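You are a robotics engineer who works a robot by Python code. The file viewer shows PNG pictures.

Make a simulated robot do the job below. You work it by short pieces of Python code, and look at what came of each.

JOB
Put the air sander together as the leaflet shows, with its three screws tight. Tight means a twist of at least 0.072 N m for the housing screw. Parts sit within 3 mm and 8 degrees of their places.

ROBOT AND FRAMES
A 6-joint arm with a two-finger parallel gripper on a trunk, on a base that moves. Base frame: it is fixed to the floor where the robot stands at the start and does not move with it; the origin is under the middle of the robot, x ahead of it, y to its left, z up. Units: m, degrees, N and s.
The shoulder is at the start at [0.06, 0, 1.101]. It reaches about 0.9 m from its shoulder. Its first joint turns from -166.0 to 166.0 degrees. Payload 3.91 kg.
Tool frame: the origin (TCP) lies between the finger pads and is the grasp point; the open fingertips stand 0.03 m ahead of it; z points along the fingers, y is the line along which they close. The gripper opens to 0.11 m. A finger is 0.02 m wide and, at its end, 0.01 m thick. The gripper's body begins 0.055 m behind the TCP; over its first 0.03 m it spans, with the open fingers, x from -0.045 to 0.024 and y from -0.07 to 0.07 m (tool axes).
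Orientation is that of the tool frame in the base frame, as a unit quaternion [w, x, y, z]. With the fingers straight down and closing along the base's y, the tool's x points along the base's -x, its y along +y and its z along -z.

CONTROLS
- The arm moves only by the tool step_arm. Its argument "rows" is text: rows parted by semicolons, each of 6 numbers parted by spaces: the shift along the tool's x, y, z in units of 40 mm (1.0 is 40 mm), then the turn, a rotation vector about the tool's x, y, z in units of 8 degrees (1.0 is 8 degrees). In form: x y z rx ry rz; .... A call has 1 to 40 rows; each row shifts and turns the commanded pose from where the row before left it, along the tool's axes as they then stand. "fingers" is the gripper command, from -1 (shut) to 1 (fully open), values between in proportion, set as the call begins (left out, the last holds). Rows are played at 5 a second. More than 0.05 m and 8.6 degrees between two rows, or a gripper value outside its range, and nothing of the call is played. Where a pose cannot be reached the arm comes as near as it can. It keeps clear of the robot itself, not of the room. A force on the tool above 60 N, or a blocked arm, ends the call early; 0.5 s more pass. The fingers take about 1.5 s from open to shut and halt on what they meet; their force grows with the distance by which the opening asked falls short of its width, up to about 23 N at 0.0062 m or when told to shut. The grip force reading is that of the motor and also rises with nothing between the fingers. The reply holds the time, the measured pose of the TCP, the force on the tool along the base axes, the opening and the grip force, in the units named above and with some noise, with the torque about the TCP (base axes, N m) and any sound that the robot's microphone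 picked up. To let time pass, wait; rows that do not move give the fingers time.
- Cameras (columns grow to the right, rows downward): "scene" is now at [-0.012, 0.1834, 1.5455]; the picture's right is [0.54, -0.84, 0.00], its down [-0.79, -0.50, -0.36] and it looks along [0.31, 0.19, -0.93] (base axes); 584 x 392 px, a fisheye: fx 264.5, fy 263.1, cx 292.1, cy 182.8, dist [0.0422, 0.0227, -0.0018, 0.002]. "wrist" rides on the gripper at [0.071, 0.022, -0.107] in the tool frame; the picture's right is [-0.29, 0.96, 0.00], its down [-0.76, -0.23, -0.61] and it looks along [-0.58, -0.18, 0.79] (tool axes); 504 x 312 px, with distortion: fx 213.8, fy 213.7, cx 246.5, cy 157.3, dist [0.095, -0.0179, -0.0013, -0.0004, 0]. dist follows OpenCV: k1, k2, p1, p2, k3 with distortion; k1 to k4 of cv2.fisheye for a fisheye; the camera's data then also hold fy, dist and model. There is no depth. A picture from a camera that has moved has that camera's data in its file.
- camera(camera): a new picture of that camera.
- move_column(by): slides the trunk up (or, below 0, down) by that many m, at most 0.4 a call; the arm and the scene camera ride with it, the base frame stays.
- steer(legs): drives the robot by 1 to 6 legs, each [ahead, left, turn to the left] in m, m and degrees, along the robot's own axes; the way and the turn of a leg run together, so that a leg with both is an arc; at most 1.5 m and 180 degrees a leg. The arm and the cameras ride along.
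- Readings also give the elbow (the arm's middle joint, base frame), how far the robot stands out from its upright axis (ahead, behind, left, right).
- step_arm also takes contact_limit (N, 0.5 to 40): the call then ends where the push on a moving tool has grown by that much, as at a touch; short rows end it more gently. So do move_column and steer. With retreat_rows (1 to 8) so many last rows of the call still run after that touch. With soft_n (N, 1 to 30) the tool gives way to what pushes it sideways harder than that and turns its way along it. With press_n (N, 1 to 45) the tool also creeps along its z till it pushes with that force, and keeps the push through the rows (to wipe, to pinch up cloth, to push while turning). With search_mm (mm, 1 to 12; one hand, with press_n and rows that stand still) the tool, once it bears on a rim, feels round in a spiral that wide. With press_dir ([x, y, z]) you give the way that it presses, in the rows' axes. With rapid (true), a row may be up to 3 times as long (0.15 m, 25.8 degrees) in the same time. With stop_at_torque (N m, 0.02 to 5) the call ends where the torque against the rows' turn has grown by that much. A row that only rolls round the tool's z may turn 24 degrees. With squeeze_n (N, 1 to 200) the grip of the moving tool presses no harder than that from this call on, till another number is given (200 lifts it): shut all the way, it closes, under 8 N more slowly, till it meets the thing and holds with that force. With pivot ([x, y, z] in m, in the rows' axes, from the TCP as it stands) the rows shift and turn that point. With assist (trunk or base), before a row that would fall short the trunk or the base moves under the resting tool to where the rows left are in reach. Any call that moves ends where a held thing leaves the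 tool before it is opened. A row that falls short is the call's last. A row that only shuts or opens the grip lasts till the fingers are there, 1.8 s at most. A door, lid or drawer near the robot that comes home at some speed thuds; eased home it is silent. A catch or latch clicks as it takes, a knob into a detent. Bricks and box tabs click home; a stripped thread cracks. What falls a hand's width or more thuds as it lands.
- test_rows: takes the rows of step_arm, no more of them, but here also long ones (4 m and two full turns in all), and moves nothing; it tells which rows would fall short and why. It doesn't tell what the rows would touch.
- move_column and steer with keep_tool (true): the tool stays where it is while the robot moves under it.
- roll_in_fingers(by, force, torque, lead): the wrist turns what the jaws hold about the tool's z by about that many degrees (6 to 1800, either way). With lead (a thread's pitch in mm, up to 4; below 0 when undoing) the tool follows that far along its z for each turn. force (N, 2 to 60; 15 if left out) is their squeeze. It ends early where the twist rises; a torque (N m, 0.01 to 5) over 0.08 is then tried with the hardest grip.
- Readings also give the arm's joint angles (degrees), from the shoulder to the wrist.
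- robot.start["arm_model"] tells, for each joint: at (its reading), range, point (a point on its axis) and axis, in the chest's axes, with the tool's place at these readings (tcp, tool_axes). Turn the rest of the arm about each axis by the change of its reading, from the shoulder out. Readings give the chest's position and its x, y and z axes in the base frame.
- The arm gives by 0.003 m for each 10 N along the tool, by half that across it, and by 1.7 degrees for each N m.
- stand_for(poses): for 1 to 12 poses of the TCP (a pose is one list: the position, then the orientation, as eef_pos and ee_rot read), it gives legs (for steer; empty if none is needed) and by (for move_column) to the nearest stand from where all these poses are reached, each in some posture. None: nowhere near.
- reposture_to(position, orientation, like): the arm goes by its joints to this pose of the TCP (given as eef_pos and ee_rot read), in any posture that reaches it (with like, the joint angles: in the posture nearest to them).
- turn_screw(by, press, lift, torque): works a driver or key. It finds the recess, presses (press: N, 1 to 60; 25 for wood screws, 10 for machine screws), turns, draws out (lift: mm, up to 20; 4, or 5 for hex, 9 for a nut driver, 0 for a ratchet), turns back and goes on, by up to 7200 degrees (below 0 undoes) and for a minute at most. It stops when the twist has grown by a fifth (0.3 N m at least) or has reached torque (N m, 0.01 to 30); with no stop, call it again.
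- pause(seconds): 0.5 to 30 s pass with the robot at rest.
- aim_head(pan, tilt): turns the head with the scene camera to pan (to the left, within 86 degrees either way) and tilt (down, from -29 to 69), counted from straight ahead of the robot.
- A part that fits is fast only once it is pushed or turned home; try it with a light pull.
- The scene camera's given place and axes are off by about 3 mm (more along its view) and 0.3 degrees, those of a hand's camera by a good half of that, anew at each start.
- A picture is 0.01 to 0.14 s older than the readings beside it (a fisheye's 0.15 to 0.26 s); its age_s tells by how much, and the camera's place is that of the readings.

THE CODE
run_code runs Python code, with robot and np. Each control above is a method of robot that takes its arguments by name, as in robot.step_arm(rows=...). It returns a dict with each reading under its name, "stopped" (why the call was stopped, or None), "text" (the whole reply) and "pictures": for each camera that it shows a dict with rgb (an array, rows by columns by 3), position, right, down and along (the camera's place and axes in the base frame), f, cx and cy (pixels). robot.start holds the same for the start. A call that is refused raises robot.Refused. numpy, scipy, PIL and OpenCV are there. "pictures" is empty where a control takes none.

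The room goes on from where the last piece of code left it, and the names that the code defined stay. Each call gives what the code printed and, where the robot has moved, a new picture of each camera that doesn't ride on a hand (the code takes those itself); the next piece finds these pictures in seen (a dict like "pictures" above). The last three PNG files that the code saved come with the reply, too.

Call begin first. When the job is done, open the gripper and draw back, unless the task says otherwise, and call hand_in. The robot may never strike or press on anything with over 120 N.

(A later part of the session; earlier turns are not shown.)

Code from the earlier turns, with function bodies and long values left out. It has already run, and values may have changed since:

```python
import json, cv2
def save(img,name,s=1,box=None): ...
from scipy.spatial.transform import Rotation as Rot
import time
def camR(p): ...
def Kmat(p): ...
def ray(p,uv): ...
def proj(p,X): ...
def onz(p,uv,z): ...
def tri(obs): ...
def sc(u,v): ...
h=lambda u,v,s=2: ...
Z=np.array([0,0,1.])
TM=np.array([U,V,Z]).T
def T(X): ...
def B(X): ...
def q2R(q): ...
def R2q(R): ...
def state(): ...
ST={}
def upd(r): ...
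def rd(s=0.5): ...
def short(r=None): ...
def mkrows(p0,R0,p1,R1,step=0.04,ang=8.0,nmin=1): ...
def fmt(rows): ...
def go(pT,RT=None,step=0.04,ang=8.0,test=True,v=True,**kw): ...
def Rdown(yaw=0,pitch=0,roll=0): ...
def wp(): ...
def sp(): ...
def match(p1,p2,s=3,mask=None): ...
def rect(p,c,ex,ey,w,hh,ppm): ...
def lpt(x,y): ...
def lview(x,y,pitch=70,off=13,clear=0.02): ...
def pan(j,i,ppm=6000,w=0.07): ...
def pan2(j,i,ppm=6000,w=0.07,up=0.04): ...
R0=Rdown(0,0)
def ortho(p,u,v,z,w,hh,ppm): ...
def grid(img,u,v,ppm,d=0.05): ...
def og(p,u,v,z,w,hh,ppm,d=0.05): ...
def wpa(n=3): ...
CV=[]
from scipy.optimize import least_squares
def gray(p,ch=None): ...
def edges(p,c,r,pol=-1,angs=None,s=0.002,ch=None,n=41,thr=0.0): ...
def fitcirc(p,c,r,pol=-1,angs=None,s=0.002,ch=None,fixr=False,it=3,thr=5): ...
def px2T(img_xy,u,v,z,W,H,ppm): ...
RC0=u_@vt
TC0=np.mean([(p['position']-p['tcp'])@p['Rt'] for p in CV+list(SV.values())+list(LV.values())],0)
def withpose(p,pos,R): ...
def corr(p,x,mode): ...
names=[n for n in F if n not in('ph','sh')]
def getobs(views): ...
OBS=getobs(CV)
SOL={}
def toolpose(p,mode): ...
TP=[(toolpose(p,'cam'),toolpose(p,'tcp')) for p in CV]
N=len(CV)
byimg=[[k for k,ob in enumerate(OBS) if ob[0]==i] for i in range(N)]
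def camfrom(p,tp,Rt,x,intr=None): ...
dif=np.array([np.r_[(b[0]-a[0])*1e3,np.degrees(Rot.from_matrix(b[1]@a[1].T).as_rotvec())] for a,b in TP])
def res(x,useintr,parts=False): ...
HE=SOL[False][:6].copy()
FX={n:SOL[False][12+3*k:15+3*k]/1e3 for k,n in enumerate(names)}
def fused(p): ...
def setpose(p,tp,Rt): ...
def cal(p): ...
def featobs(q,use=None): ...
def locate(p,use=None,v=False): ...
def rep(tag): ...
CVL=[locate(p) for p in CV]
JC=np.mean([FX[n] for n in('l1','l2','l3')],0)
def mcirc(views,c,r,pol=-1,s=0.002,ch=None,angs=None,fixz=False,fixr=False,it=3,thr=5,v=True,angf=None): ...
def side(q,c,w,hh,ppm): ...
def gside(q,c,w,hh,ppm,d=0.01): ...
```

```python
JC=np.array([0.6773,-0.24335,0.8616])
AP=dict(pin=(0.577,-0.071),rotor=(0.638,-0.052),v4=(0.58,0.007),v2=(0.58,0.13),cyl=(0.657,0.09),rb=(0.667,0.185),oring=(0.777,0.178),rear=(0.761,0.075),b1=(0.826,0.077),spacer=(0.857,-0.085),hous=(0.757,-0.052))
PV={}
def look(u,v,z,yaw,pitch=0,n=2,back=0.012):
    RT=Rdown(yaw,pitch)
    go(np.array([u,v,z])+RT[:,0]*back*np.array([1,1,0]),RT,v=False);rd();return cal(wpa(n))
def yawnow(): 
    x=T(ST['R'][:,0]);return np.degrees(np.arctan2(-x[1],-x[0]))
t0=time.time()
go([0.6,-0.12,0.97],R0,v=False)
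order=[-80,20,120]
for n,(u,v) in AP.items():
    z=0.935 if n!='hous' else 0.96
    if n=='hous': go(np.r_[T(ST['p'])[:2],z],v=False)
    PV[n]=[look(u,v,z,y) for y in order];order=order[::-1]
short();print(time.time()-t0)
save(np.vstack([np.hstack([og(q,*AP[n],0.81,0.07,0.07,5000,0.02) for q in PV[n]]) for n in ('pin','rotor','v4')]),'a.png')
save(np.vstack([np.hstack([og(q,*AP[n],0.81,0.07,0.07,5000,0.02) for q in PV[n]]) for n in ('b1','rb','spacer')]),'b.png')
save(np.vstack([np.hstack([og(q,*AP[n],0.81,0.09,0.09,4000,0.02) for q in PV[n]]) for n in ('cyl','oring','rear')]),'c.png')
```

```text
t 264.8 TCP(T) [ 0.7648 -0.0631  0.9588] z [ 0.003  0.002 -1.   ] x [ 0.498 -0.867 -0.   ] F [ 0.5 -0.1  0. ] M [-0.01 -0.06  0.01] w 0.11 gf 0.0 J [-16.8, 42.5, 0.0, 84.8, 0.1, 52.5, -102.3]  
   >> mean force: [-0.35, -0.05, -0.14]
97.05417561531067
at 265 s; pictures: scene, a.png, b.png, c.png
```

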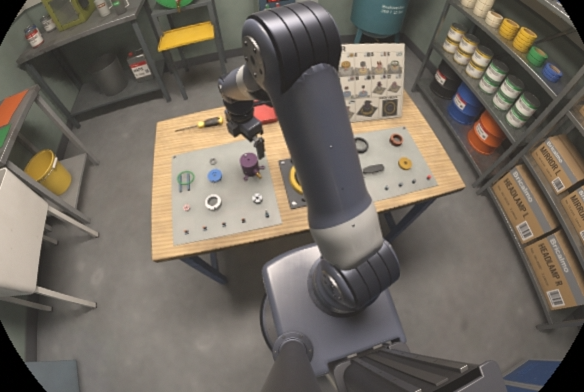

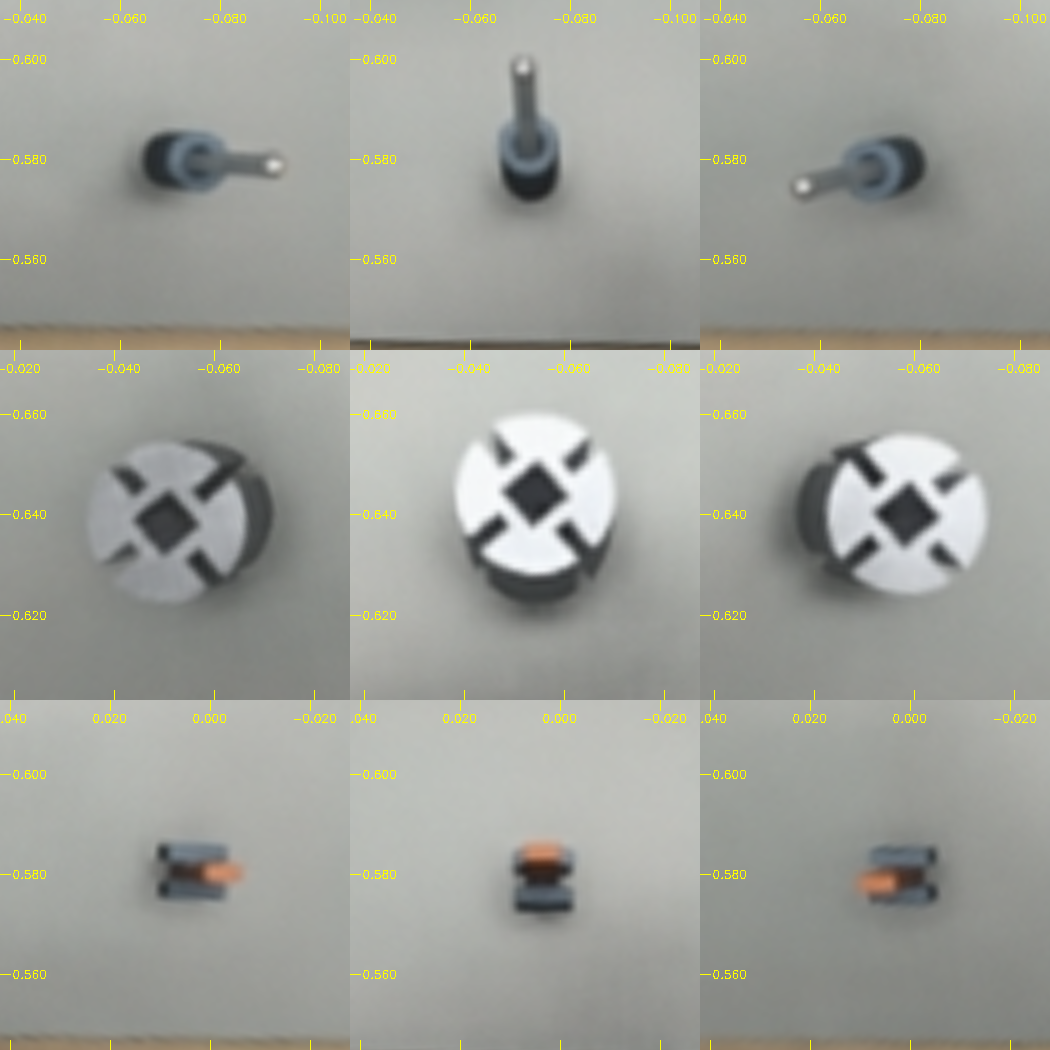

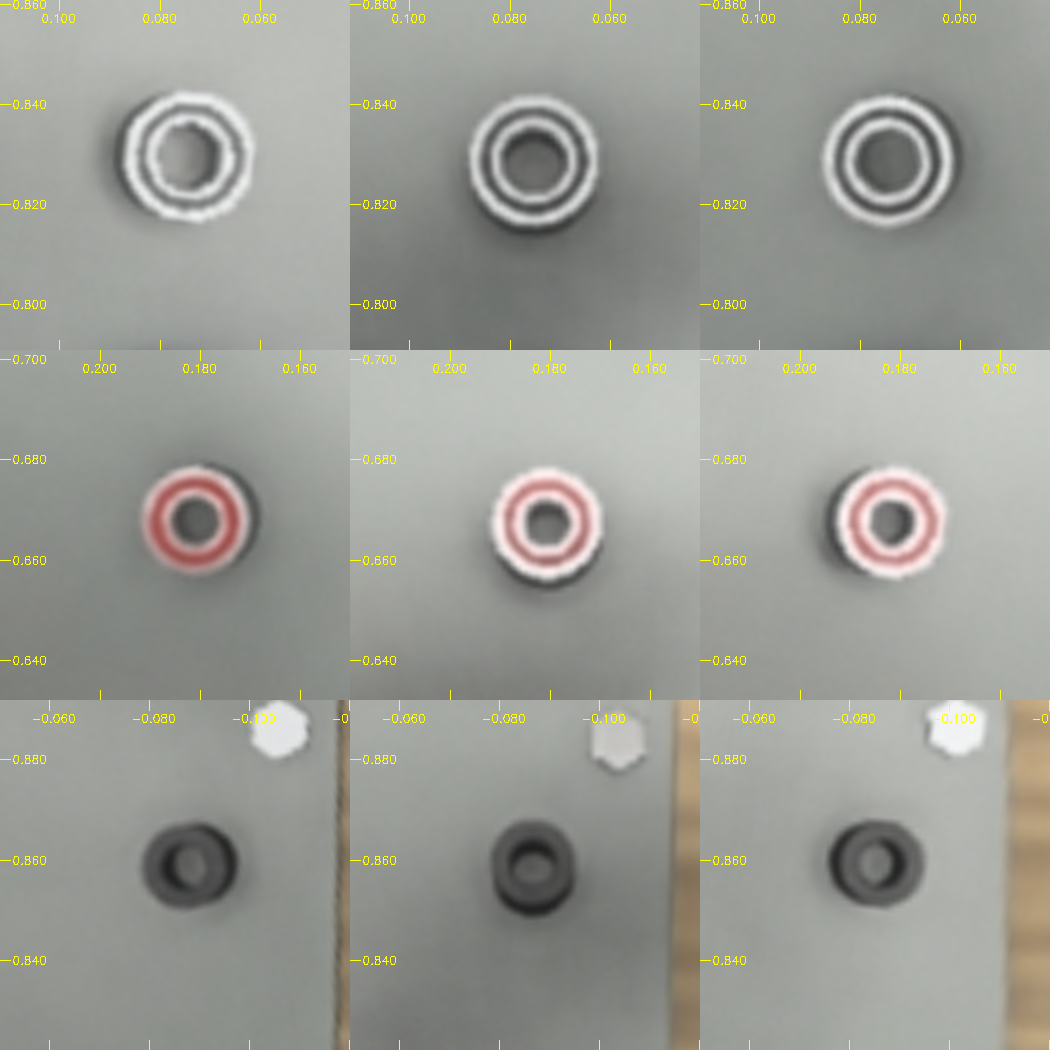

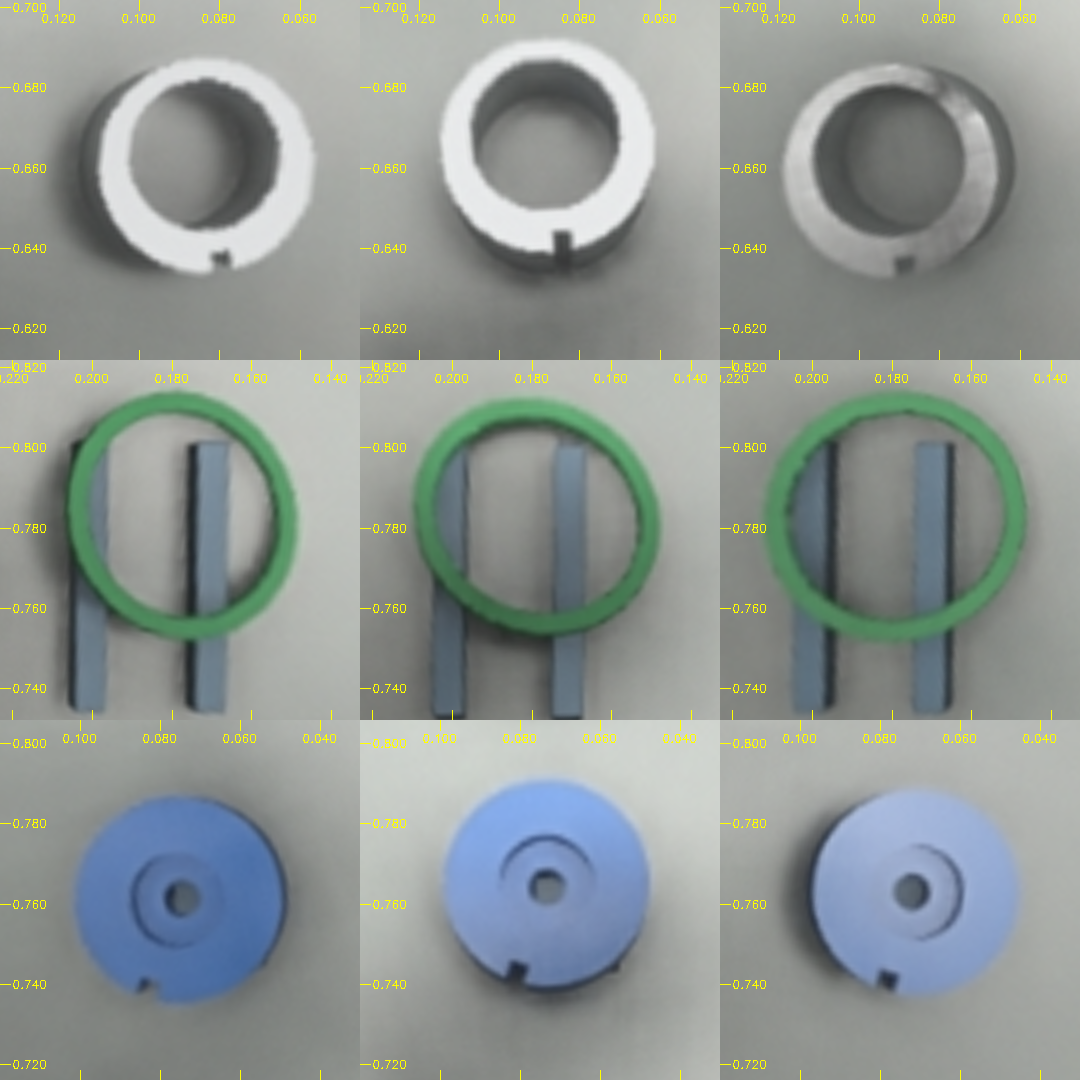

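```python
AP2=dict(grip=(0.762,-0.448),lever=(0.652,-0.457),front=(0.65,-0.589),s2=(0.571,-0.531),button=(0.57,-0.649))
AP.update(AP2)
go([0.74,-0.1,0.99],Rdown(20),v=False);go([0.74,-0.44,0.99],Rdown(-20),v=False)
order=[-130,-30,70]
for n,(u,v) in AP2.items():
    PV[n]=[look(u,v,0.935,y) for y in order];order=order[::-1]
short()
save(np.vstack([np.hstack([og(q,*AP[n],0.81,0.1,0.1,4000,0.02) for q in PV[n]]) for n in ('grip','lever','front')]),'a.png')
save(np.vstack([np.hstack([og(q,*AP[n],0.81,0.05,0.05,8000,0.01) for q in PV[n]]) for n in ('s2','button')]),'b.png')
save(np.hstack([og(q,*AP['hous'],0.83,0.13,0.13,3500,0.02) for q in PV['hous']]),'c.png')
```

```text
t 315.9 TCP(T) [ 0.5651 -0.6607  0.9336] z [ 0.003  0.005 -1.   ] x [-0.345 -0.939 -0.005] F [-0.4 -1.1 -0.9] M [-0.    0.05  0.04] w 0.11 gf 0.1 J [61.6, 50.6, 0.0, 74.7, 0.4, 54.8, -130.8]  
   >> mean force: [0.12, 0.19, 0.1]
at 316 s; pictures: scene, a.png, b.png, c.png
```

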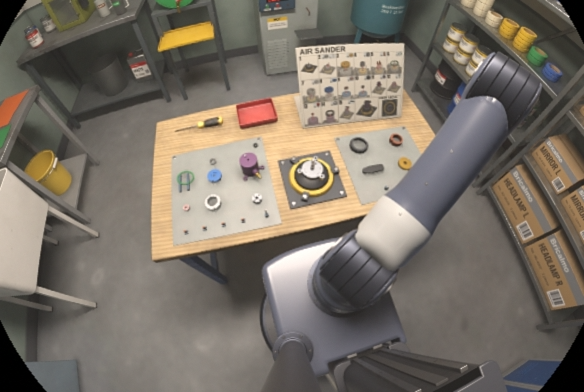

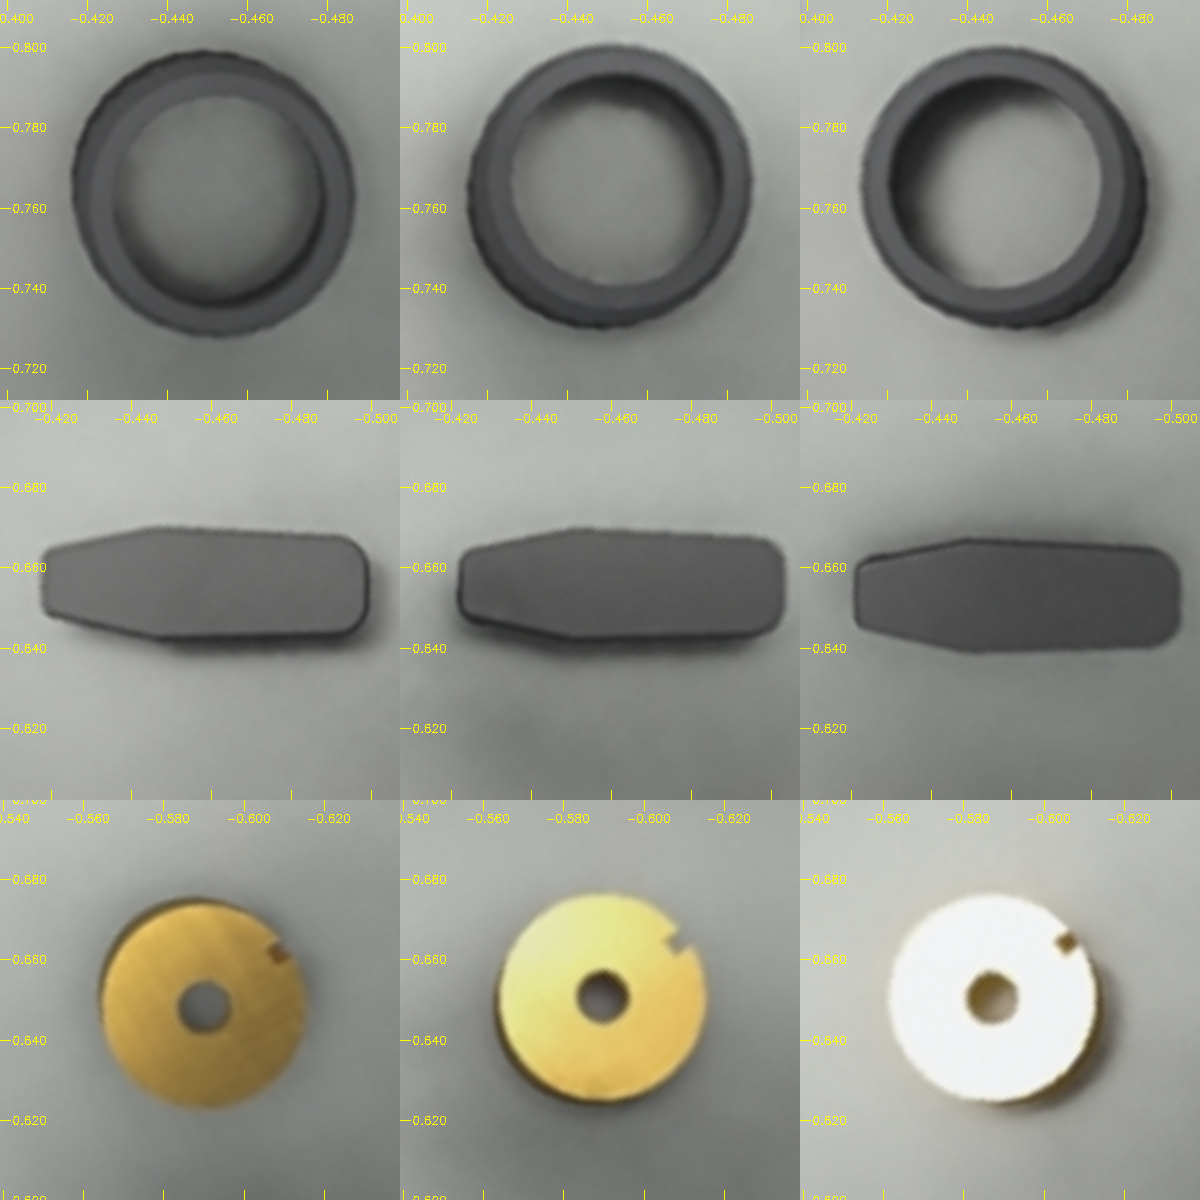

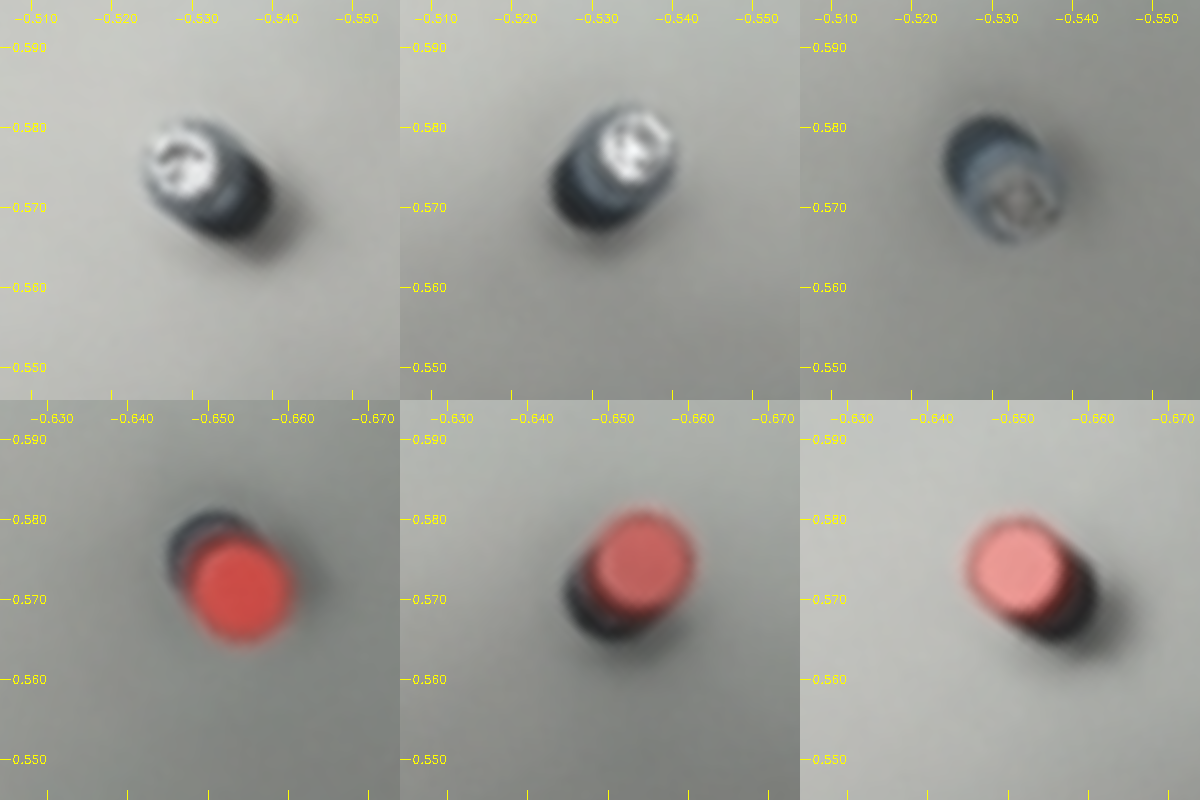

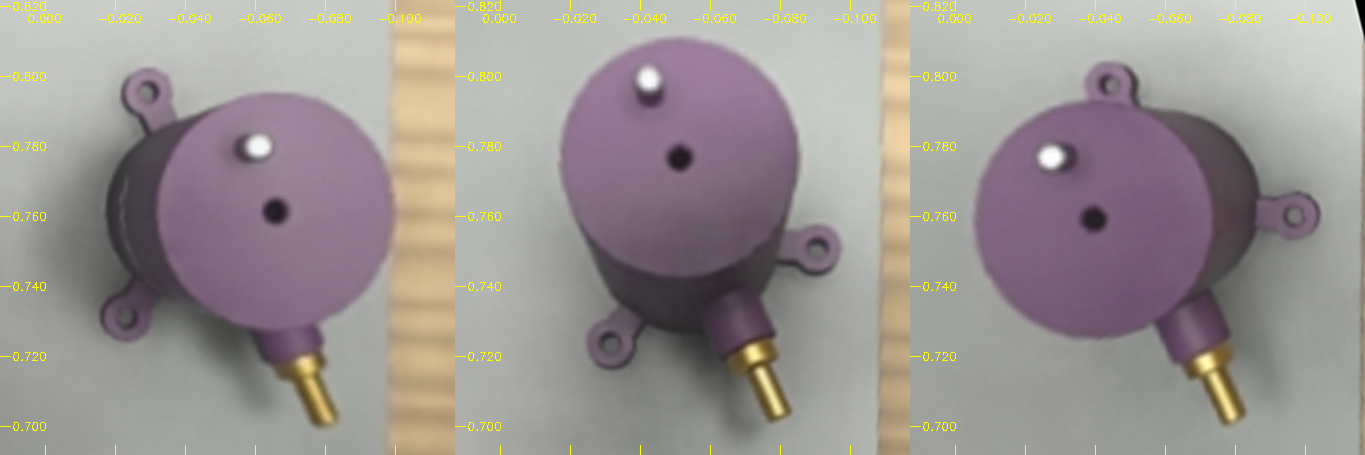

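```python
def trio(views,pts,c,z,W,ppm):
    obs=[(q,proj(q,B(px2T(np.array([p_[0]-k*W,p_[1]%W]),c[0],c[1],z,W,W,ppm)))) for k,(q,p_) in enumerate(zip(views,pts)) if p_ is not None]
    X,e=tri(obs);return T(X),np.round(e,2)
PT={}
spec=[('pin','pin',[(273,165),(523,67),(803,187)],0.81,350,5000,0.0016,-1),
('rotor','rotor',[(166,522),(536,494),(907,514)],0.81,350,5000,0.015,-1),
('v4','v4',[(223,873),(541,852),(877,884)],0.81,350,5000,None,0),
('b1','b1',[(189,156),(534,160),(888,161)],0.81,350,5000,0.0063,1),
('rb','rb',[(196,520),(547,523),(891,522)],0.81,350,5000,0.0043,1),
('spacer','spacer',[(185,867),(533,862),(882,864)],0.81,350,5000,0.0078,0),
('cyl','cyl',[(206,166),(548,145),(890,171)],0.81,360,4000,0.025,-1),
('rear','rear',[(179,899),(547,882),(917,892)],0.81,360,4000,0.025,0),
('grip','grip',[(222,204),(620,178),(993,178)],0.81,400,4000,0.026,0),
('front','front',[(204,1006),(603,997),(992,997)],0.81,400,4000,0.0066,1),
('s2','s2',[(181,163),(637,146),(1020,203)],0.81,400,8000,0.0045,0),
('button','button',[(242,593),(643,561),(1016,568)],0.81,400,8000,0.006,0),
('hous','hous',[(276,211),(680,157),(1094,218)],0.83,455,3500,0.028,0),
('peg','hous',[(258,146),(648,78),(1051,157)],0.83,455,3500,0.003,-1),
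('hl1','hous',[(147,92),None,(1111,84)],0.83,455,3500,None,0),
('hl2','hous',[(126,317),(611,343),None],0.83,455,3500,None,0),
('hl3','hous',[None,(817,248),(1295,215)],0.83,455,3500,None,0),
('inlet','hous',[(328,422),(782,416),(1237,420)],0.83,455,3500,None,0),
]
for n,k,pts,z,W,ppm,r_,pol in spec:
    X,e=trio(PV[k],pts,AP[k],z,W,ppm);print(n,(X*1e3).round(1),e,end='  ')
    if r_: X,r_=mcirc(PV[k],X,r_,pol,s=0.0015)
    else: print()
    PT[n]=X
# mat bolt and plane
print(trio(PV['spacer'],[(279,728),(618,740),(957,726)],AP['spacer'],0.81,350,5000))
print('pin holder top',trio(PV['pin'],[(198,161),(529,147),(871,171)],AP['pin'],0.81,350,5000))
print('pin holder base',trio(PV['pin'],[(170,160),(530,172),(898,164)],AP['pin'],0.81,350,5000))
print('vane holder top',trio(PV['v4'],[(198,871),(543,876),(897,877)],AP['v4'],0.81,350,5000))
```

```text
pin [579.4 -72.6 849.9] [0.44 0.95 1.26]  circle c [579.73 -72.06 850.35] r 0.82 n 150 med 0.11
rotor [639.9 -54.3 820.7] [0.39 0.23 0.42]  circle c [640.06 -54.22 820.46] r 15.19 n 163 med 0.17
v4 [579.9   2.7 822.2] [0.69 0.83 0.74]  
b1 [829.1  74.5 810.1] [0.64 0.57 0.44]  circle c [828.94  74.38 810.18] r 6.64 n 180 med 0.31
rb [667.7 180.9 808.7] [0.21 0.39 0.3 ]  circle c [667.62 181.12 809.13] r 4.65 n 180 med 0.20
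spacer [859.  -86.8 810. ] [0.56 0.45 0.27]  circle c [859.21 -86.59 809.99] r 8.52 n 180 med 0.25
cyl [660.5  87.9 821.9] [0.31 0.4  0.25]  circle c [660.67  88.09 821.66] r 25.38 n 176 med 0.17
rear [762.5  73.  816.6] [0.69 0.19 0.55]  circle c [762.91  73.11 815.84] r 25.05 n 180 med 0.16
grip [ 764.4 -450.3  821.7] [0.5  0.48 0.22]  circle c [ 764.3  -449.89  819.99] r 25.39 n 180 med 0.15
front [ 649.6 -588.8  814.5] [0.38 0.26 0.22]  circle c [ 649.44 -588.6   814.52] r 6.37 n 180 med 0.16
s2 [ 573.8 -531.9  820.8] [0.75 1.04 0.78]  circle c [ 573.23 -532.91  820.57] r 3.26 n 180 med 0.42
button [ 572.7 -652.8  816.2] [0.07 0.29 0.25]  circle c [ 572.88 -652.74  816.97] r 5.89 n 180 med 0.15
hous [762.2 -52.6 862.2] [0.57 0.35 0.31]  circle c [762.13 -52.49 862.67] r 29.28 n 180 med 0.20
peg [777.5 -45.3 869.6] [0.5  0.43 0.26]  circle c [777.5  -45.37 869.84] r 2.54 n 180 med 0.15
hl1 [799.3 -35.4 806.1] [0.32 0.29]  
hl2 [728.6 -28.8 807.5] [0.33 0.35]  
hl3 [758.6 -93.5 807.6] [0.03 0.04]  
inlet [702.2 -80.5 831.3] [0.58 0.78 0.39]  
(array([ 0.8869, -0.1042,  0.8038]), array([0.36, 0.12, 0.32]))
pin holder top (array([ 0.5792, -0.0726,  0.8178]), array([0.61, 0.53, 0.92]))
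pin holder base (array([ 0.5794, -0.0726,  0.8033]), array([0.33, 0.81, 1.08]))
vane holder top (array([0.58  , 0.0027, 0.8101]), array([0.75, 0.6 , 0.49]))
at 316 s; pictures: none, as the robot has not moved
```

```python
def fing(wd,wait=5,**kw):
    """opening in m"""
    f=-1 if wd<=0 else min(1,2*wd/0.11-1)
    r=upd(robot.step_arm(rows='; '.join(['0 0 0 0 0 0']*wait),fingers=f,**kw));return r
go([0.62,-0.55,0.96],Rdown(0),v=False)
go([0.705,-0.53,0.90],Rdown(0))
def toolrect(q,zt,w,hh,ppm,c=(0,0)):
    """plane z=zt in the tool frame; up is -x, right is -y"""
    return rect(q,q['TP']+q['TR']@np.array([c[0],c[1],zt]),-q['TR'][:,1],-q['TR'][:,0],w,hh,ppm)
def cross(img,ppm,d=0.005):
    img=img.copy();H,W=img.shape[:2]
    for a in np.arange(-20,21)*d*ppm:
        for b in np.arange(-20,21)*d*ppm:
            cv2.circle(img,(int(round(W/2+a-.5)),int(round(H/2+b-.5))),1 if (a or b) else 2,(255,0,0) if (a==0 or b==0) else (255,255,0),-1)
    return img
FI=[]
for w in (0.03,0.012,0):
    fing(w,8);short();FI.append(cal(wpa(3)))
save(np.hstack([cross(toolrect(q,0.03,0.06,0.07,7000),7000) for q in FI]),'a.png')
save(FI[0]['rgb'],'b.png',2)
fing(0.01,4)
go([0.705,-0.53,0.838],Rdown(0))
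r=go([0.705,-0.53,0.828],Rdown(0),step=0.001,contact_limit=3)
r=rd(1);short()
r=go(T(ST['p'])+[0,0,0.06])
```

```text
t 319.1 TCP(T) [ 0.7068 -0.5313  0.8985] z [-0.003 -0.001 -1.   ] x [-1.    -0.006  0.003] F [-0.9 -0.1 -0.9] M [-0.02 -0.03 -0.03] w 0.11 gf 0.1 J [40.0, 53.2, 0.0, 77.4, -0.3, 49.5, -39.4]  
   >> joints allow a turn about the tool's z of: [210.0, -130.0]
t 321.8 TCP(T) [ 0.7057 -0.5298  0.9002] z [ 0.003  0.001 -1.   ] x [-1.    -0.008 -0.003] F [-0.1 -0.2  0.4] M [0.01 0.01 0.03] w 0.0298 gf 0.0 J [40.2, 53.0, 0.0, 77.8, 0.2, 49.0, -40.0]  
   >> mean force: [0.03, -0.04, -0.1] | joints allow a turn about the tool's z of: [210.0, -130.0]
t 324.0 TCP(T) [ 0.7057 -0.53    0.8997] z [ 0.003  0.001 -1.   ] x [-1.    -0.008 -0.003] F [ 0.1 -0.4 -0.3] M [-0.01  0.02  0.  ] w 0.0115 gf 0.0 J [40.2, 53.2, 0.0, 77.6, 0.2, 49.1, -39.9]  
   >> mean force: [-0.08, -0.04, -0.02] | joints allow a turn about the tool's z of: [210.0, -130.0]
t 326.0 TCP(T) [ 0.7054 -0.5301  0.9001] z [ 0.001  0.002 -1.   ] x [-1.    -0.008 -0.001] F [-0.1  0.9  0.1] M [-0.03 -0.01 -0.01] w 0.0 gf 17.9 J [40.2, 53.1, 0.0, 77.6, 0.2, 49.2, -40.0]  
   >> mean force: [0.15, 0.1, 0.05] | joints allow a turn about the tool's z of: [210.0, -130.0]
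t 328.1 TCP(T) [ 0.704  -0.5308  0.8391] z [ 0.002  0.004 -1.   ] x [-1.     0.003 -0.002] F [-0.5  0.2  0.2] M [-0.   -0.01 -0.01] w 0.0102 gf 0.1 J [40.3, 60.3, 0.0, 76.8, 0.2, 43.0, -39.5]  
   >> joints allow a turn about the tool's z of: [210.0, -130.0]
t 330.1 TCP(T) [ 0.705  -0.5296  0.834 ] z [ 0.002  0.004 -1.   ] x [-1.     0.003 -0.002] F [-0.6  0.1  0. ] M [-0.02  0.01  0.02] w 0.0102 gf 0.0 J [40.2, 60.9, 0.0, 76.9, 0.2, 42.4, -39.5] STOP stopped in row 8: the force on the tool changed by as much as was asked; the commanded pose now lies on the row's line, as far along as the tool got
   >> joints allow a turn about the tool's z of: [210.0, -130.0] | stopped in row 8: the force on the tool changed by as much as was asked; the commanded pose now lies on the row's line, as far along as the tool got
t 331.1 TCP(T) [ 0.7049 -0.529   0.8337] z [ 0.002  0.004 -1.   ] x [-1.     0.003 -0.002] F [-0.  -0.1  0.3] M [-0.04 -0.02  0.02] w 0.0101 gf 0.9 J [40.1, 60.8, 0.0, 77.0, 0.1, 42.2, -39.3]  
   >> mean force: [0.42, -0.76, 0.67]
t 332.0 TCP(T) [ 0.7052 -0.5294  0.8938] z [ 0.002  0.004 -1.   ] x [-1.     0.003 -0.002] F [-0.1 -0.5  0.6] M [ 0.01 -0.   -0.02] w 0.0102 gf 0.0 J [40.1, 53.5, 0.0, 77.9, 0.1, 48.6, -39.3]  
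   >> joints allow a turn about the tool's z of: [210.0, -130.0]
at 332 s; pictures: scene, a.png, b.png
```

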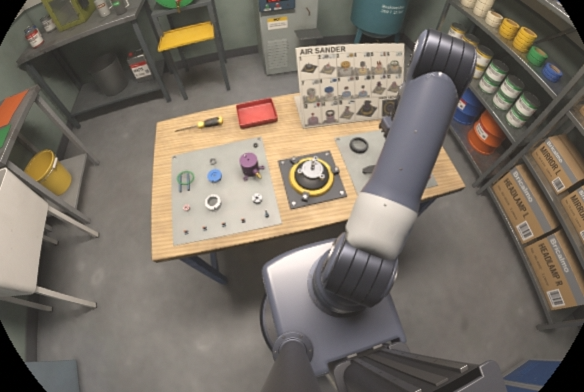

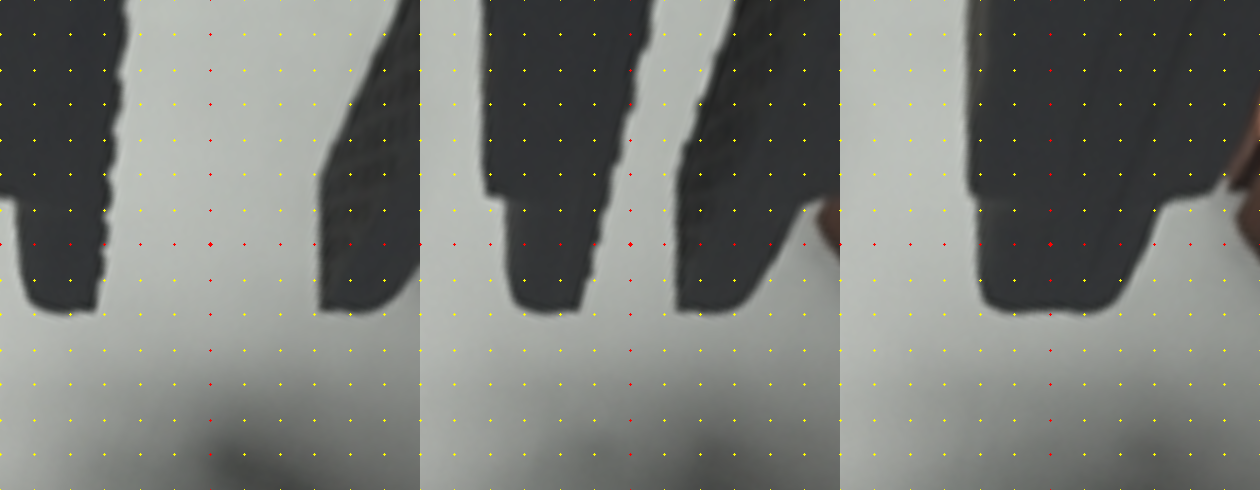

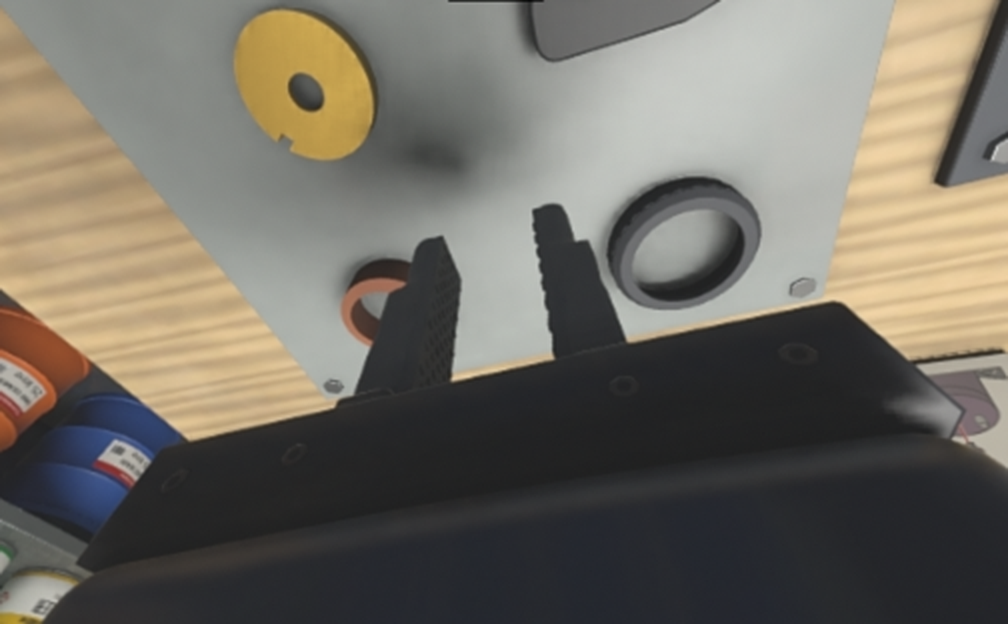

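```python
EST={'p':ST['p'].copy(),'R':ST['R'].copy()}
def blend(p,R,p2,R2,g,gr=None):
    gr=g if gr is None else gr
    return p+g*(p2-p),Rot.from_rotvec(gr*Rot.from_matrix(R2@R.T).as_rotvec()).as_matrix()@R
def sync(): EST['p'],EST['R']=ST['p'].copy(),ST['R'].copy()
def P(): return T(EST['p'])
def RTn(): return TM.T@EST['R']
def mv(pT=None,RT=None,step=0.04,ang=8.0,v=False,tail=0,**kw):
    p0,Ra=EST['p'],EST['R']
    p1=p0 if pT is None else B(pT);R1=Ra if RT is None else TM@RT
    rows=mkrows(p0,Ra,p1,R1,step,ang)
    big=np.linalg.norm(p1-p0)>0.02 or Rot.from_matrix(R1@Ra.T).magnitude()>0.1
    if big:
        t=robot.test_rows(rows=fmt(mkrows(p0,Ra,p1,R1,0.04,8) if len(mkrows(p0,Ra,p1,R1,0.04,8))<=40 else mkrows(p0,Ra,p1,R1,0.1,16)))
        if not t['text'].startswith('every'): print('TEST:',t['text']); raise RuntimeError('unreachable')
    rows+= [np.zeros(6)]*tail
    for i in range(0,len(rows),40):
        r=upd(robot.step_arm(rows=fmt(rows[i:i+40]),**kw))
        if r['stopped']: break
    special=any(k in kw for k in('soft_n','press_n','search_mm','pivot'))
    if special: sync()
    elif r['stopped']:
        d=p1-p0;L=np.linalg.norm(d);s=np.clip((ST['p']-p0)@d/max(L*L,1e-12),0,1)
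        EST['p'],EST['R']=blend(p0,Ra,p1,R1,s)
        if np.linalg.norm(EST['p']-ST['p'])>0.004 or L<0.002: sync()
    else:
        free=np.linalg.norm(r['wrist_force'])<3.5
        EST['p'],EST['R']=blend(p1,R1,ST['p'],ST['R'],(0.45 if big else 0.1) if free else 0)
    if v or r['stopped']: short(r)
    if r['stopped'] and 'contact_limit' not in kw and not special and 'stop_at_torque' not in kw: raise RuntimeError('stopped')
    return r
def rel(d,**kw): return mv(P()+np.array(d,float),**kw)
def snap(n=2,loc=False,use=None,wait=True):
    if wait: rd()
    raw=wpa(n);q=locate(raw,use) if loc else cal(raw)
    if np.linalg.norm(ST['r']['wrist_force'])<3.5:
        g=0.8 if (loc and len(q['O'])>=2) else 0.35
        EST['p'],EST['R']=blend(EST['p'],EST['R'],B(q['TP']),TM@q['TR'],g,0.5)
    return q
def travel(u,v,z,RT=None,zs=0.99):
    p=P()
    if p[2]<zs-0.002: mv([p[0],p[1],zs])
    mv([u,v,max(zs,z)],RT)
    if z<zs: mv([u,v,z],RT)
def FT(): 
    r=ST['r'];return T(r.get('mean force',r['wrist_force']))
def intool(q,X): return (np.array(X)-q['TP'])@q['TR']
def drawc(img,u,v,ppm,c,r,col=(255,0,0)):
    H,W=img.shape[:2]
    cv2.circle(img,(int(round((W/2-(c[1]-v)*ppm-.5)*16)),int(round((H/2-(c[0]-u)*ppm-.5)*16))),int(round(r*ppm*16)),col,1,cv2.LINE_AA,4);return img
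c=PT['b1'];R0=Rdown(0)
travel(c[0],c[1],0.865,R0)
fing(0.04,4);q=snap();f=fitcirc(q,c,0.0064,1,s=0.002);print(f['c'],f['r'],f['e'],intool(q,f['c']),q['TP'],P())
save(drawc(og(q,*c,0.06,0.06,10000,0.01),c[0],c[1],10000,f['c'],f['r']),'a.png')
```

```text
[0.8298 0.0754 0.8102] 0.006815200896125291 0.045486863054388336 [-0.0029  0.0002  0.051 ] [0.8272 0.0754 0.8612] [0.8277 0.0748 0.8624]
at 341 s; pictures: scene, a.png
```

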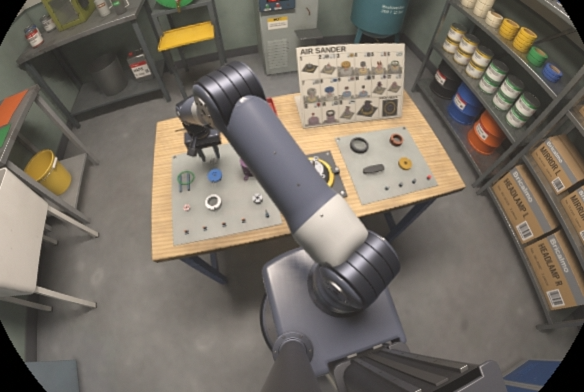

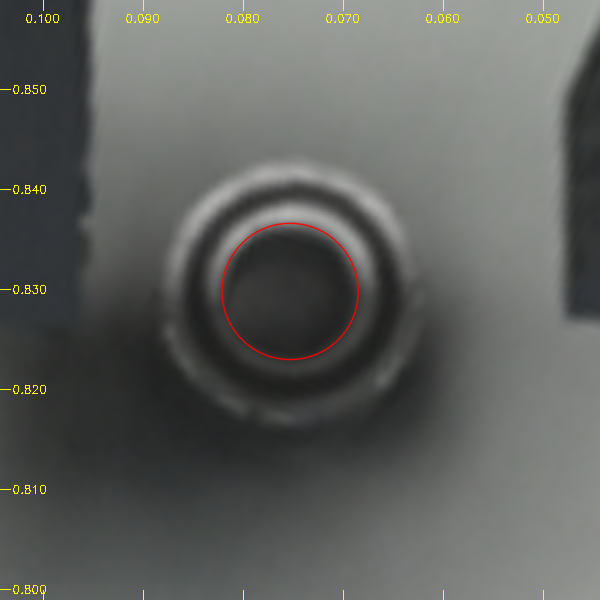

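```python
c=np.array([0.8294,0.0749,0.8102])
mv([c[0],c[1],0.845],R0,step=0.005,contact_limit=4,v=True);q=snap(1);f=fitcirc(q,c,0.0066,1);print(intool(q,f['c']),q['TP'],P())
mv([c[0],c[1],0.8352],R0,step=0.003,contact_limit=4,v=True);q=snap(1);f=fitcirc(q,c,0.0066,1);print(intool(q,f['c']),q['TP'],P())
save(drawc(og(q,*c,0.06,0.06,10000,0.01),c[0],c[1],10000,f['c'],f['r']),'a.png')
```

```text
t 341.8 TCP(T) [0.8279 0.073  0.8437] z [ 0.003  0.001 -1.   ] x [-1.    -0.004 -0.003] F [-0.1  0.1  0. ] M [-0.02 -0.03  0.  ] w 0.04 gf 0.0 J [-27.8, 68.4, 0.0, 56.5, 0.0, 54.9, 28.5]  
   >> joints allow a turn about the tool's z of: [140.0, -200.0]
[-0.0003  0.0008  0.0328] [0.8279 0.0738 0.843 ] [0.8288 0.0744 0.8442]
t 343.5 TCP(T) [0.829  0.0747 0.8353] z [ 0.003  0.001 -1.   ] x [-1.    -0.004 -0.003] F [0.  0.8 0. ] M [-0.01 -0.01  0.01] w 0.04 gf 0.1 J [-27.8, 69.5, 0.0, 55.8, 0.0, 54.3, 28.5]  
   >> joints allow a turn about the tool's z of: [140.0, -200.0]
[0.0006 0.0001 0.0248] [0.8293 0.0751 0.835 ] [0.8293 0.075  0.8351]
at 344 s; pictures: scene, a.png
```

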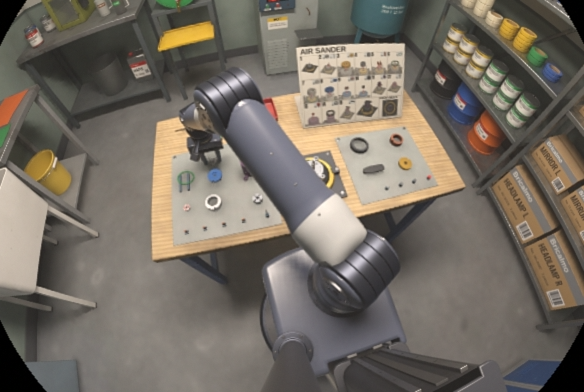

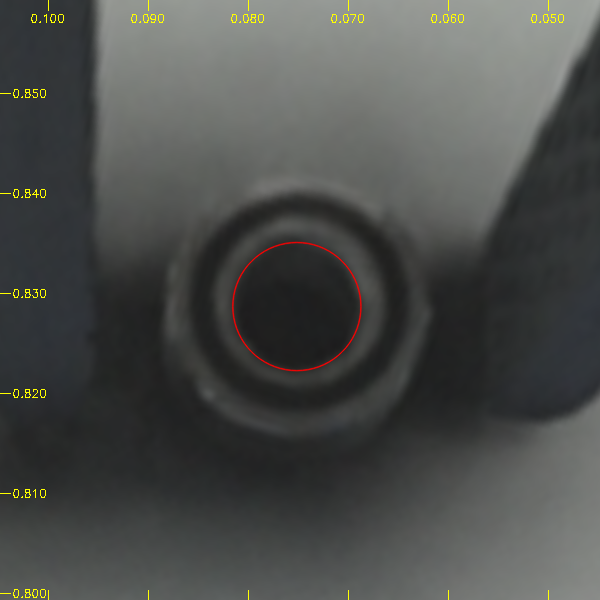

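```python
def grip(n=200,first=6):
    r=fing(0,10,squeeze_n=first)
    if n>first: r=fing(0,5,squeeze_n=n)
    short(r);return r
def heldcirc(q,zt,r,pol,c0=(0,0),s=0.002,angs=None,ch=None,fixr=False,thr=3):
    """circle of a held part, in the tool frame at depth zt"""
    qq=setpose(q['raw'],B([0,0,0]),TM@Rdown(0))
    f=fitcirc(qq,[-c0[0],c0[1],-zt],r,pol,angs,s,ch,fixr,thr=thr)
    if f is None: return None
    f['t']=np.array([-f['c'][0],f['c'][1],zt]);f['q']=qq;return f
def heldimg(q,zt,w=0.06,ppm=10000,circ=(),c=(0,0)):
    qq=setpose(q['raw'],B([0,0,0]),TM@Rdown(0))
    img=og(qq,-c[0],c[1],-zt,w,w,ppm,0.01)
    for f in circ:
        if f: drawc(img,-c[0],c[1],ppm,f['c'],f['r'])
    return img
def bright(img,g=0.6): return (255*(img/255.)**g).astype(np.uint8)
grip()
rel([0,0,0.03],step=0.01,v=True);rel([0,0,0.07])
q=snap(3);f=heldcirc(q,0.0248,0.0065,1);print(f['t'],f['r'],f['e'])
f2=heldcirc(q,0.0248,0.0087,-1,s=0.001);print(f2['t'],f2['r'],f2['e'])
save(bright(heldimg(q,0.0248,circ=[f])),'a.png')
```

```text
t 348.2 TCP(T) [0.8286 0.0749 0.8349] z [-0.003 -0.001 -1.   ] x [-1.     0.007  0.003] F [ 0.4 -0.7  0.3] M [ 0.01 -0.01  0.03] w 0.0245 gf 21.9 J [-27.8, 69.7, 0.0, 55.5, 0.0, 54.8, 28.9]  
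   >> mean force: [0.05, -0.09, 0.12] | joints allow a turn about the tool's z of: [140.0, -200.0]
t 349.2 TCP(T) [0.8298 0.0756 0.866 ] z [-0.002  0.001 -1.   ] x [-1.     0.008  0.002] F [-0.3  0.3 -0.6] M [-0.01  0.    0.03] w 0.0245 gf 21.5 J [-27.8, 66.5, 0.0, 56.1, 0.0, 57.4, 28.9]  
   >> joints allow a turn about the tool's z of: [140.0, -200.0]
[-0.0008  0.0002  0.0248] 0.006302790964828557 0.2395238265546964
[-0.0008  0.      0.0248] 0.007716887413676857 0.21990429521149493
at 351 s; pictures: scene, a.png
```

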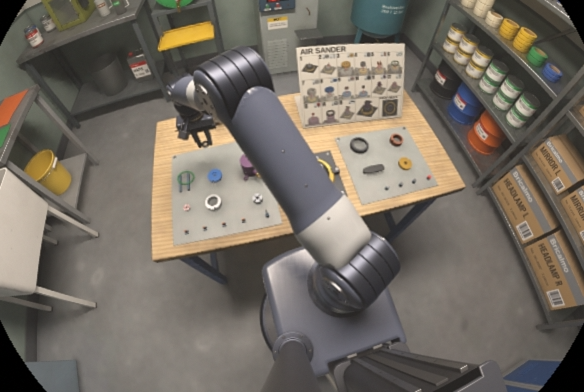

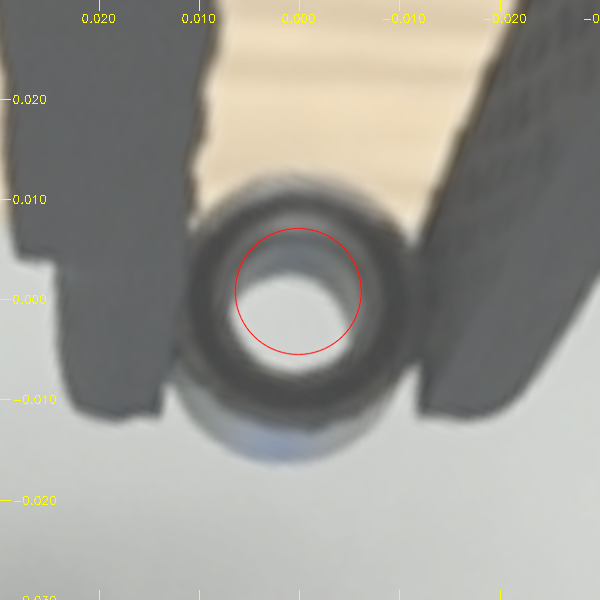

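```python
def align(tgt,off,RT,z=None,tol=0.0003,n=5,use=None,nimg=1,v=True):
    """bring the tool point off (tool frame) over tgt (T); z = height of that point"""
    off=np.array(off,float)
    for k in range(n):
        q=snap(nimg,True,use)
        X=q['TP']+q['TR']@off
        e=np.r_[np.array(tgt[:2])-X[:2],0 if z is None else z-X[2]]
        rv=np.degrees(Rot.from_matrix(RT@q['TR'].T).as_rotvec())
        if v: print(' align',(X*1e3).round(2),'err',(e*1e3).round(2),'rot',rv.round(2),q['O'],'%.2f'%q.get('e',-1))
        if np.linalg.norm(e[:2])<tol and abs(e[2])<0.001 and np.linalg.norm(rv)<0.5: break
        if k==n-1: break
        Rn=RT if np.linalg.norm(rv)>0.3 else RTn()
        Xe=P()+RTn()@off
        mv(Xe+e*(1 if np.linalg.norm(e)>0.001 else 0.85)-Rn@off,Rn,step=0.004,ang=2)
    return q
def down(z,off,lim=5,step=0.002,v=True,**kw):
    """lower till the tool point off is at z"""
    X=P()+RTn()@np.array(off)
    r=mv(P()+[0,0,z-X[2]],step=step,contact_limit=lim,**kw)
    if v: print(' down: pt',((P()+RTn()@np.array(off))*1e3).round(1),'read',((T(ST['p'])+RTn()@np.array(off))*1e3).round(1),'F',T(r['wrist_force']).round(1),'STOP' if r['stopped'] else '')
    return r
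OFF=np.array([0.0006,0.0001,0.0328])
travel(JC[0],JC[1],0.958,R0)
q=align(JC,OFF,R0,z=0.916)
save(np.hstack([bright(og(q,*JC[:2],0.911,0.06,0.06,10000,0.01)),bright(heldimg(q,0.0248))]),'a.png')
```

```text
align [ 676.75 -245.29  924.99] err [ 0.55  1.94 -8.99] rot [-0.23  0.07 -0.17] ['b1', 'c1', 'c2', 'l1', 'l3'] 0.04
 align [ 677.35 -243.01  914.8 ] err [-0.05 -0.34  1.2 ] rot [-0.25  0.03 -0.15] ['b1', 'c1', 'c2', 'l1', 'l3'] 0.07
 align [ 677.99 -242.6   916.4 ] err [-0.69 -0.75 -0.4 ] rot [-0.21  0.06 -0.11] ['b1', 'c1', 'c2', 'l1', 'l3'] 0.05
 align [ 677.33 -243.12  915.86] err [-0.03 -0.23  0.14] rot [-0.27  0.02 -0.14] ['b1', 'c1', 'c2', 'l1', 'l3'] 0.03
at 359 s; pictures: scene, a.png
```

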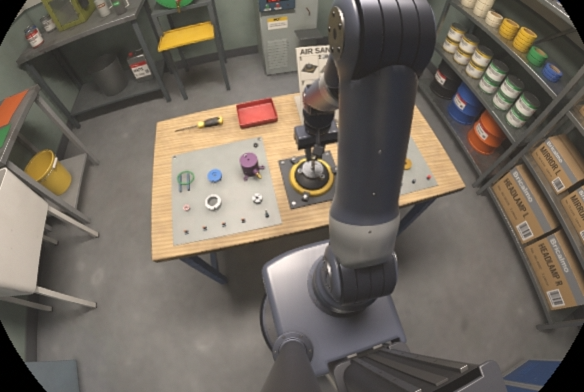

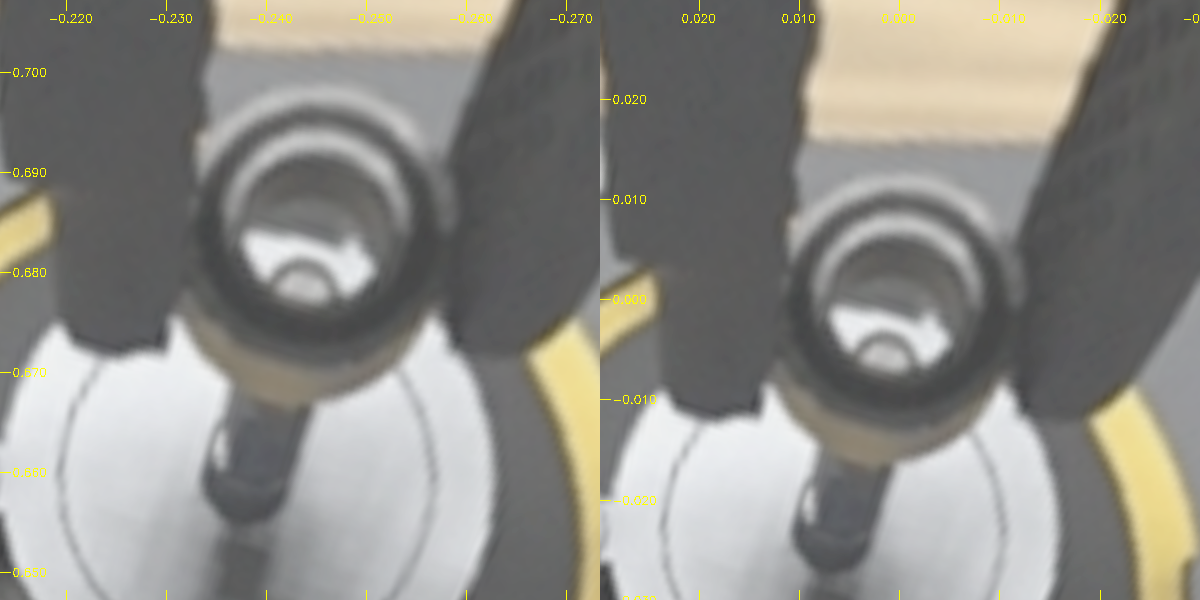

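```python
r=down(0.896,OFF)
if not r['stopped']:
    q=align(JC,OFF,R0,n=3)
    save(bright(heldimg(q,0.0248)),'a.png')
    r=down(0.877,OFF)
    q=snap(1,True);print(q['TP']+q['TR']@OFF,FT())
    if not r['stopped']:
        r=down(0.8605,OFF,step=0.001)
        q=snap(2,True);print(q['TP']+q['TR']@OFF,FT(),q['O'])
save(bright(heldimg(q,0.0248,0.09,8000)),'b.png')
```

```text
down: pt [ 677.3 -243.4  896.1] read [ 677.2 -244.8  896.9] F [-0.3  0.4  0.3] 
 align [ 676.46 -243.56  896.22] err [0.84 0.21 0.  ] rot [-0.23  0.05 -0.15] ['b1', 'c1', 'c2', 'l1', 'l3'] 0.09
 align [ 676.46 -243.57  896.27] err [0.84 0.22 0.  ] rot [-0.24  0.06 -0.16] ['b1', 'c1', 'c2', 'l1', 'l3'] 0.08
 align [ 677.83 -242.91  896.26] err [-0.53 -0.44  0.  ] rot [-0.26  0.04 -0.13] ['b1', 'c1', 'c2', 'l1', 'l3'] 0.10
 down: pt [ 677.8 -243.1  877.1] read [ 678.2 -243.7  877.8] F [ 0.9 -0.5 -0.4] 
[ 0.6774 -0.2442  0.8772] [ 0.0949 -0.3361 -0.28  ]
 down: pt [ 677.5 -243.9  860.7] read [ 678.  -243.7  862.3] F [-1.3  0.3  0.7] 
[ 0.6778 -0.2439  0.8609] [-1.8294  0.3996  0.09  ] ['b1', 'c1', 'c2', 'l1', 'l3']
at 371 s; pictures: scene, a.png, b.png
```

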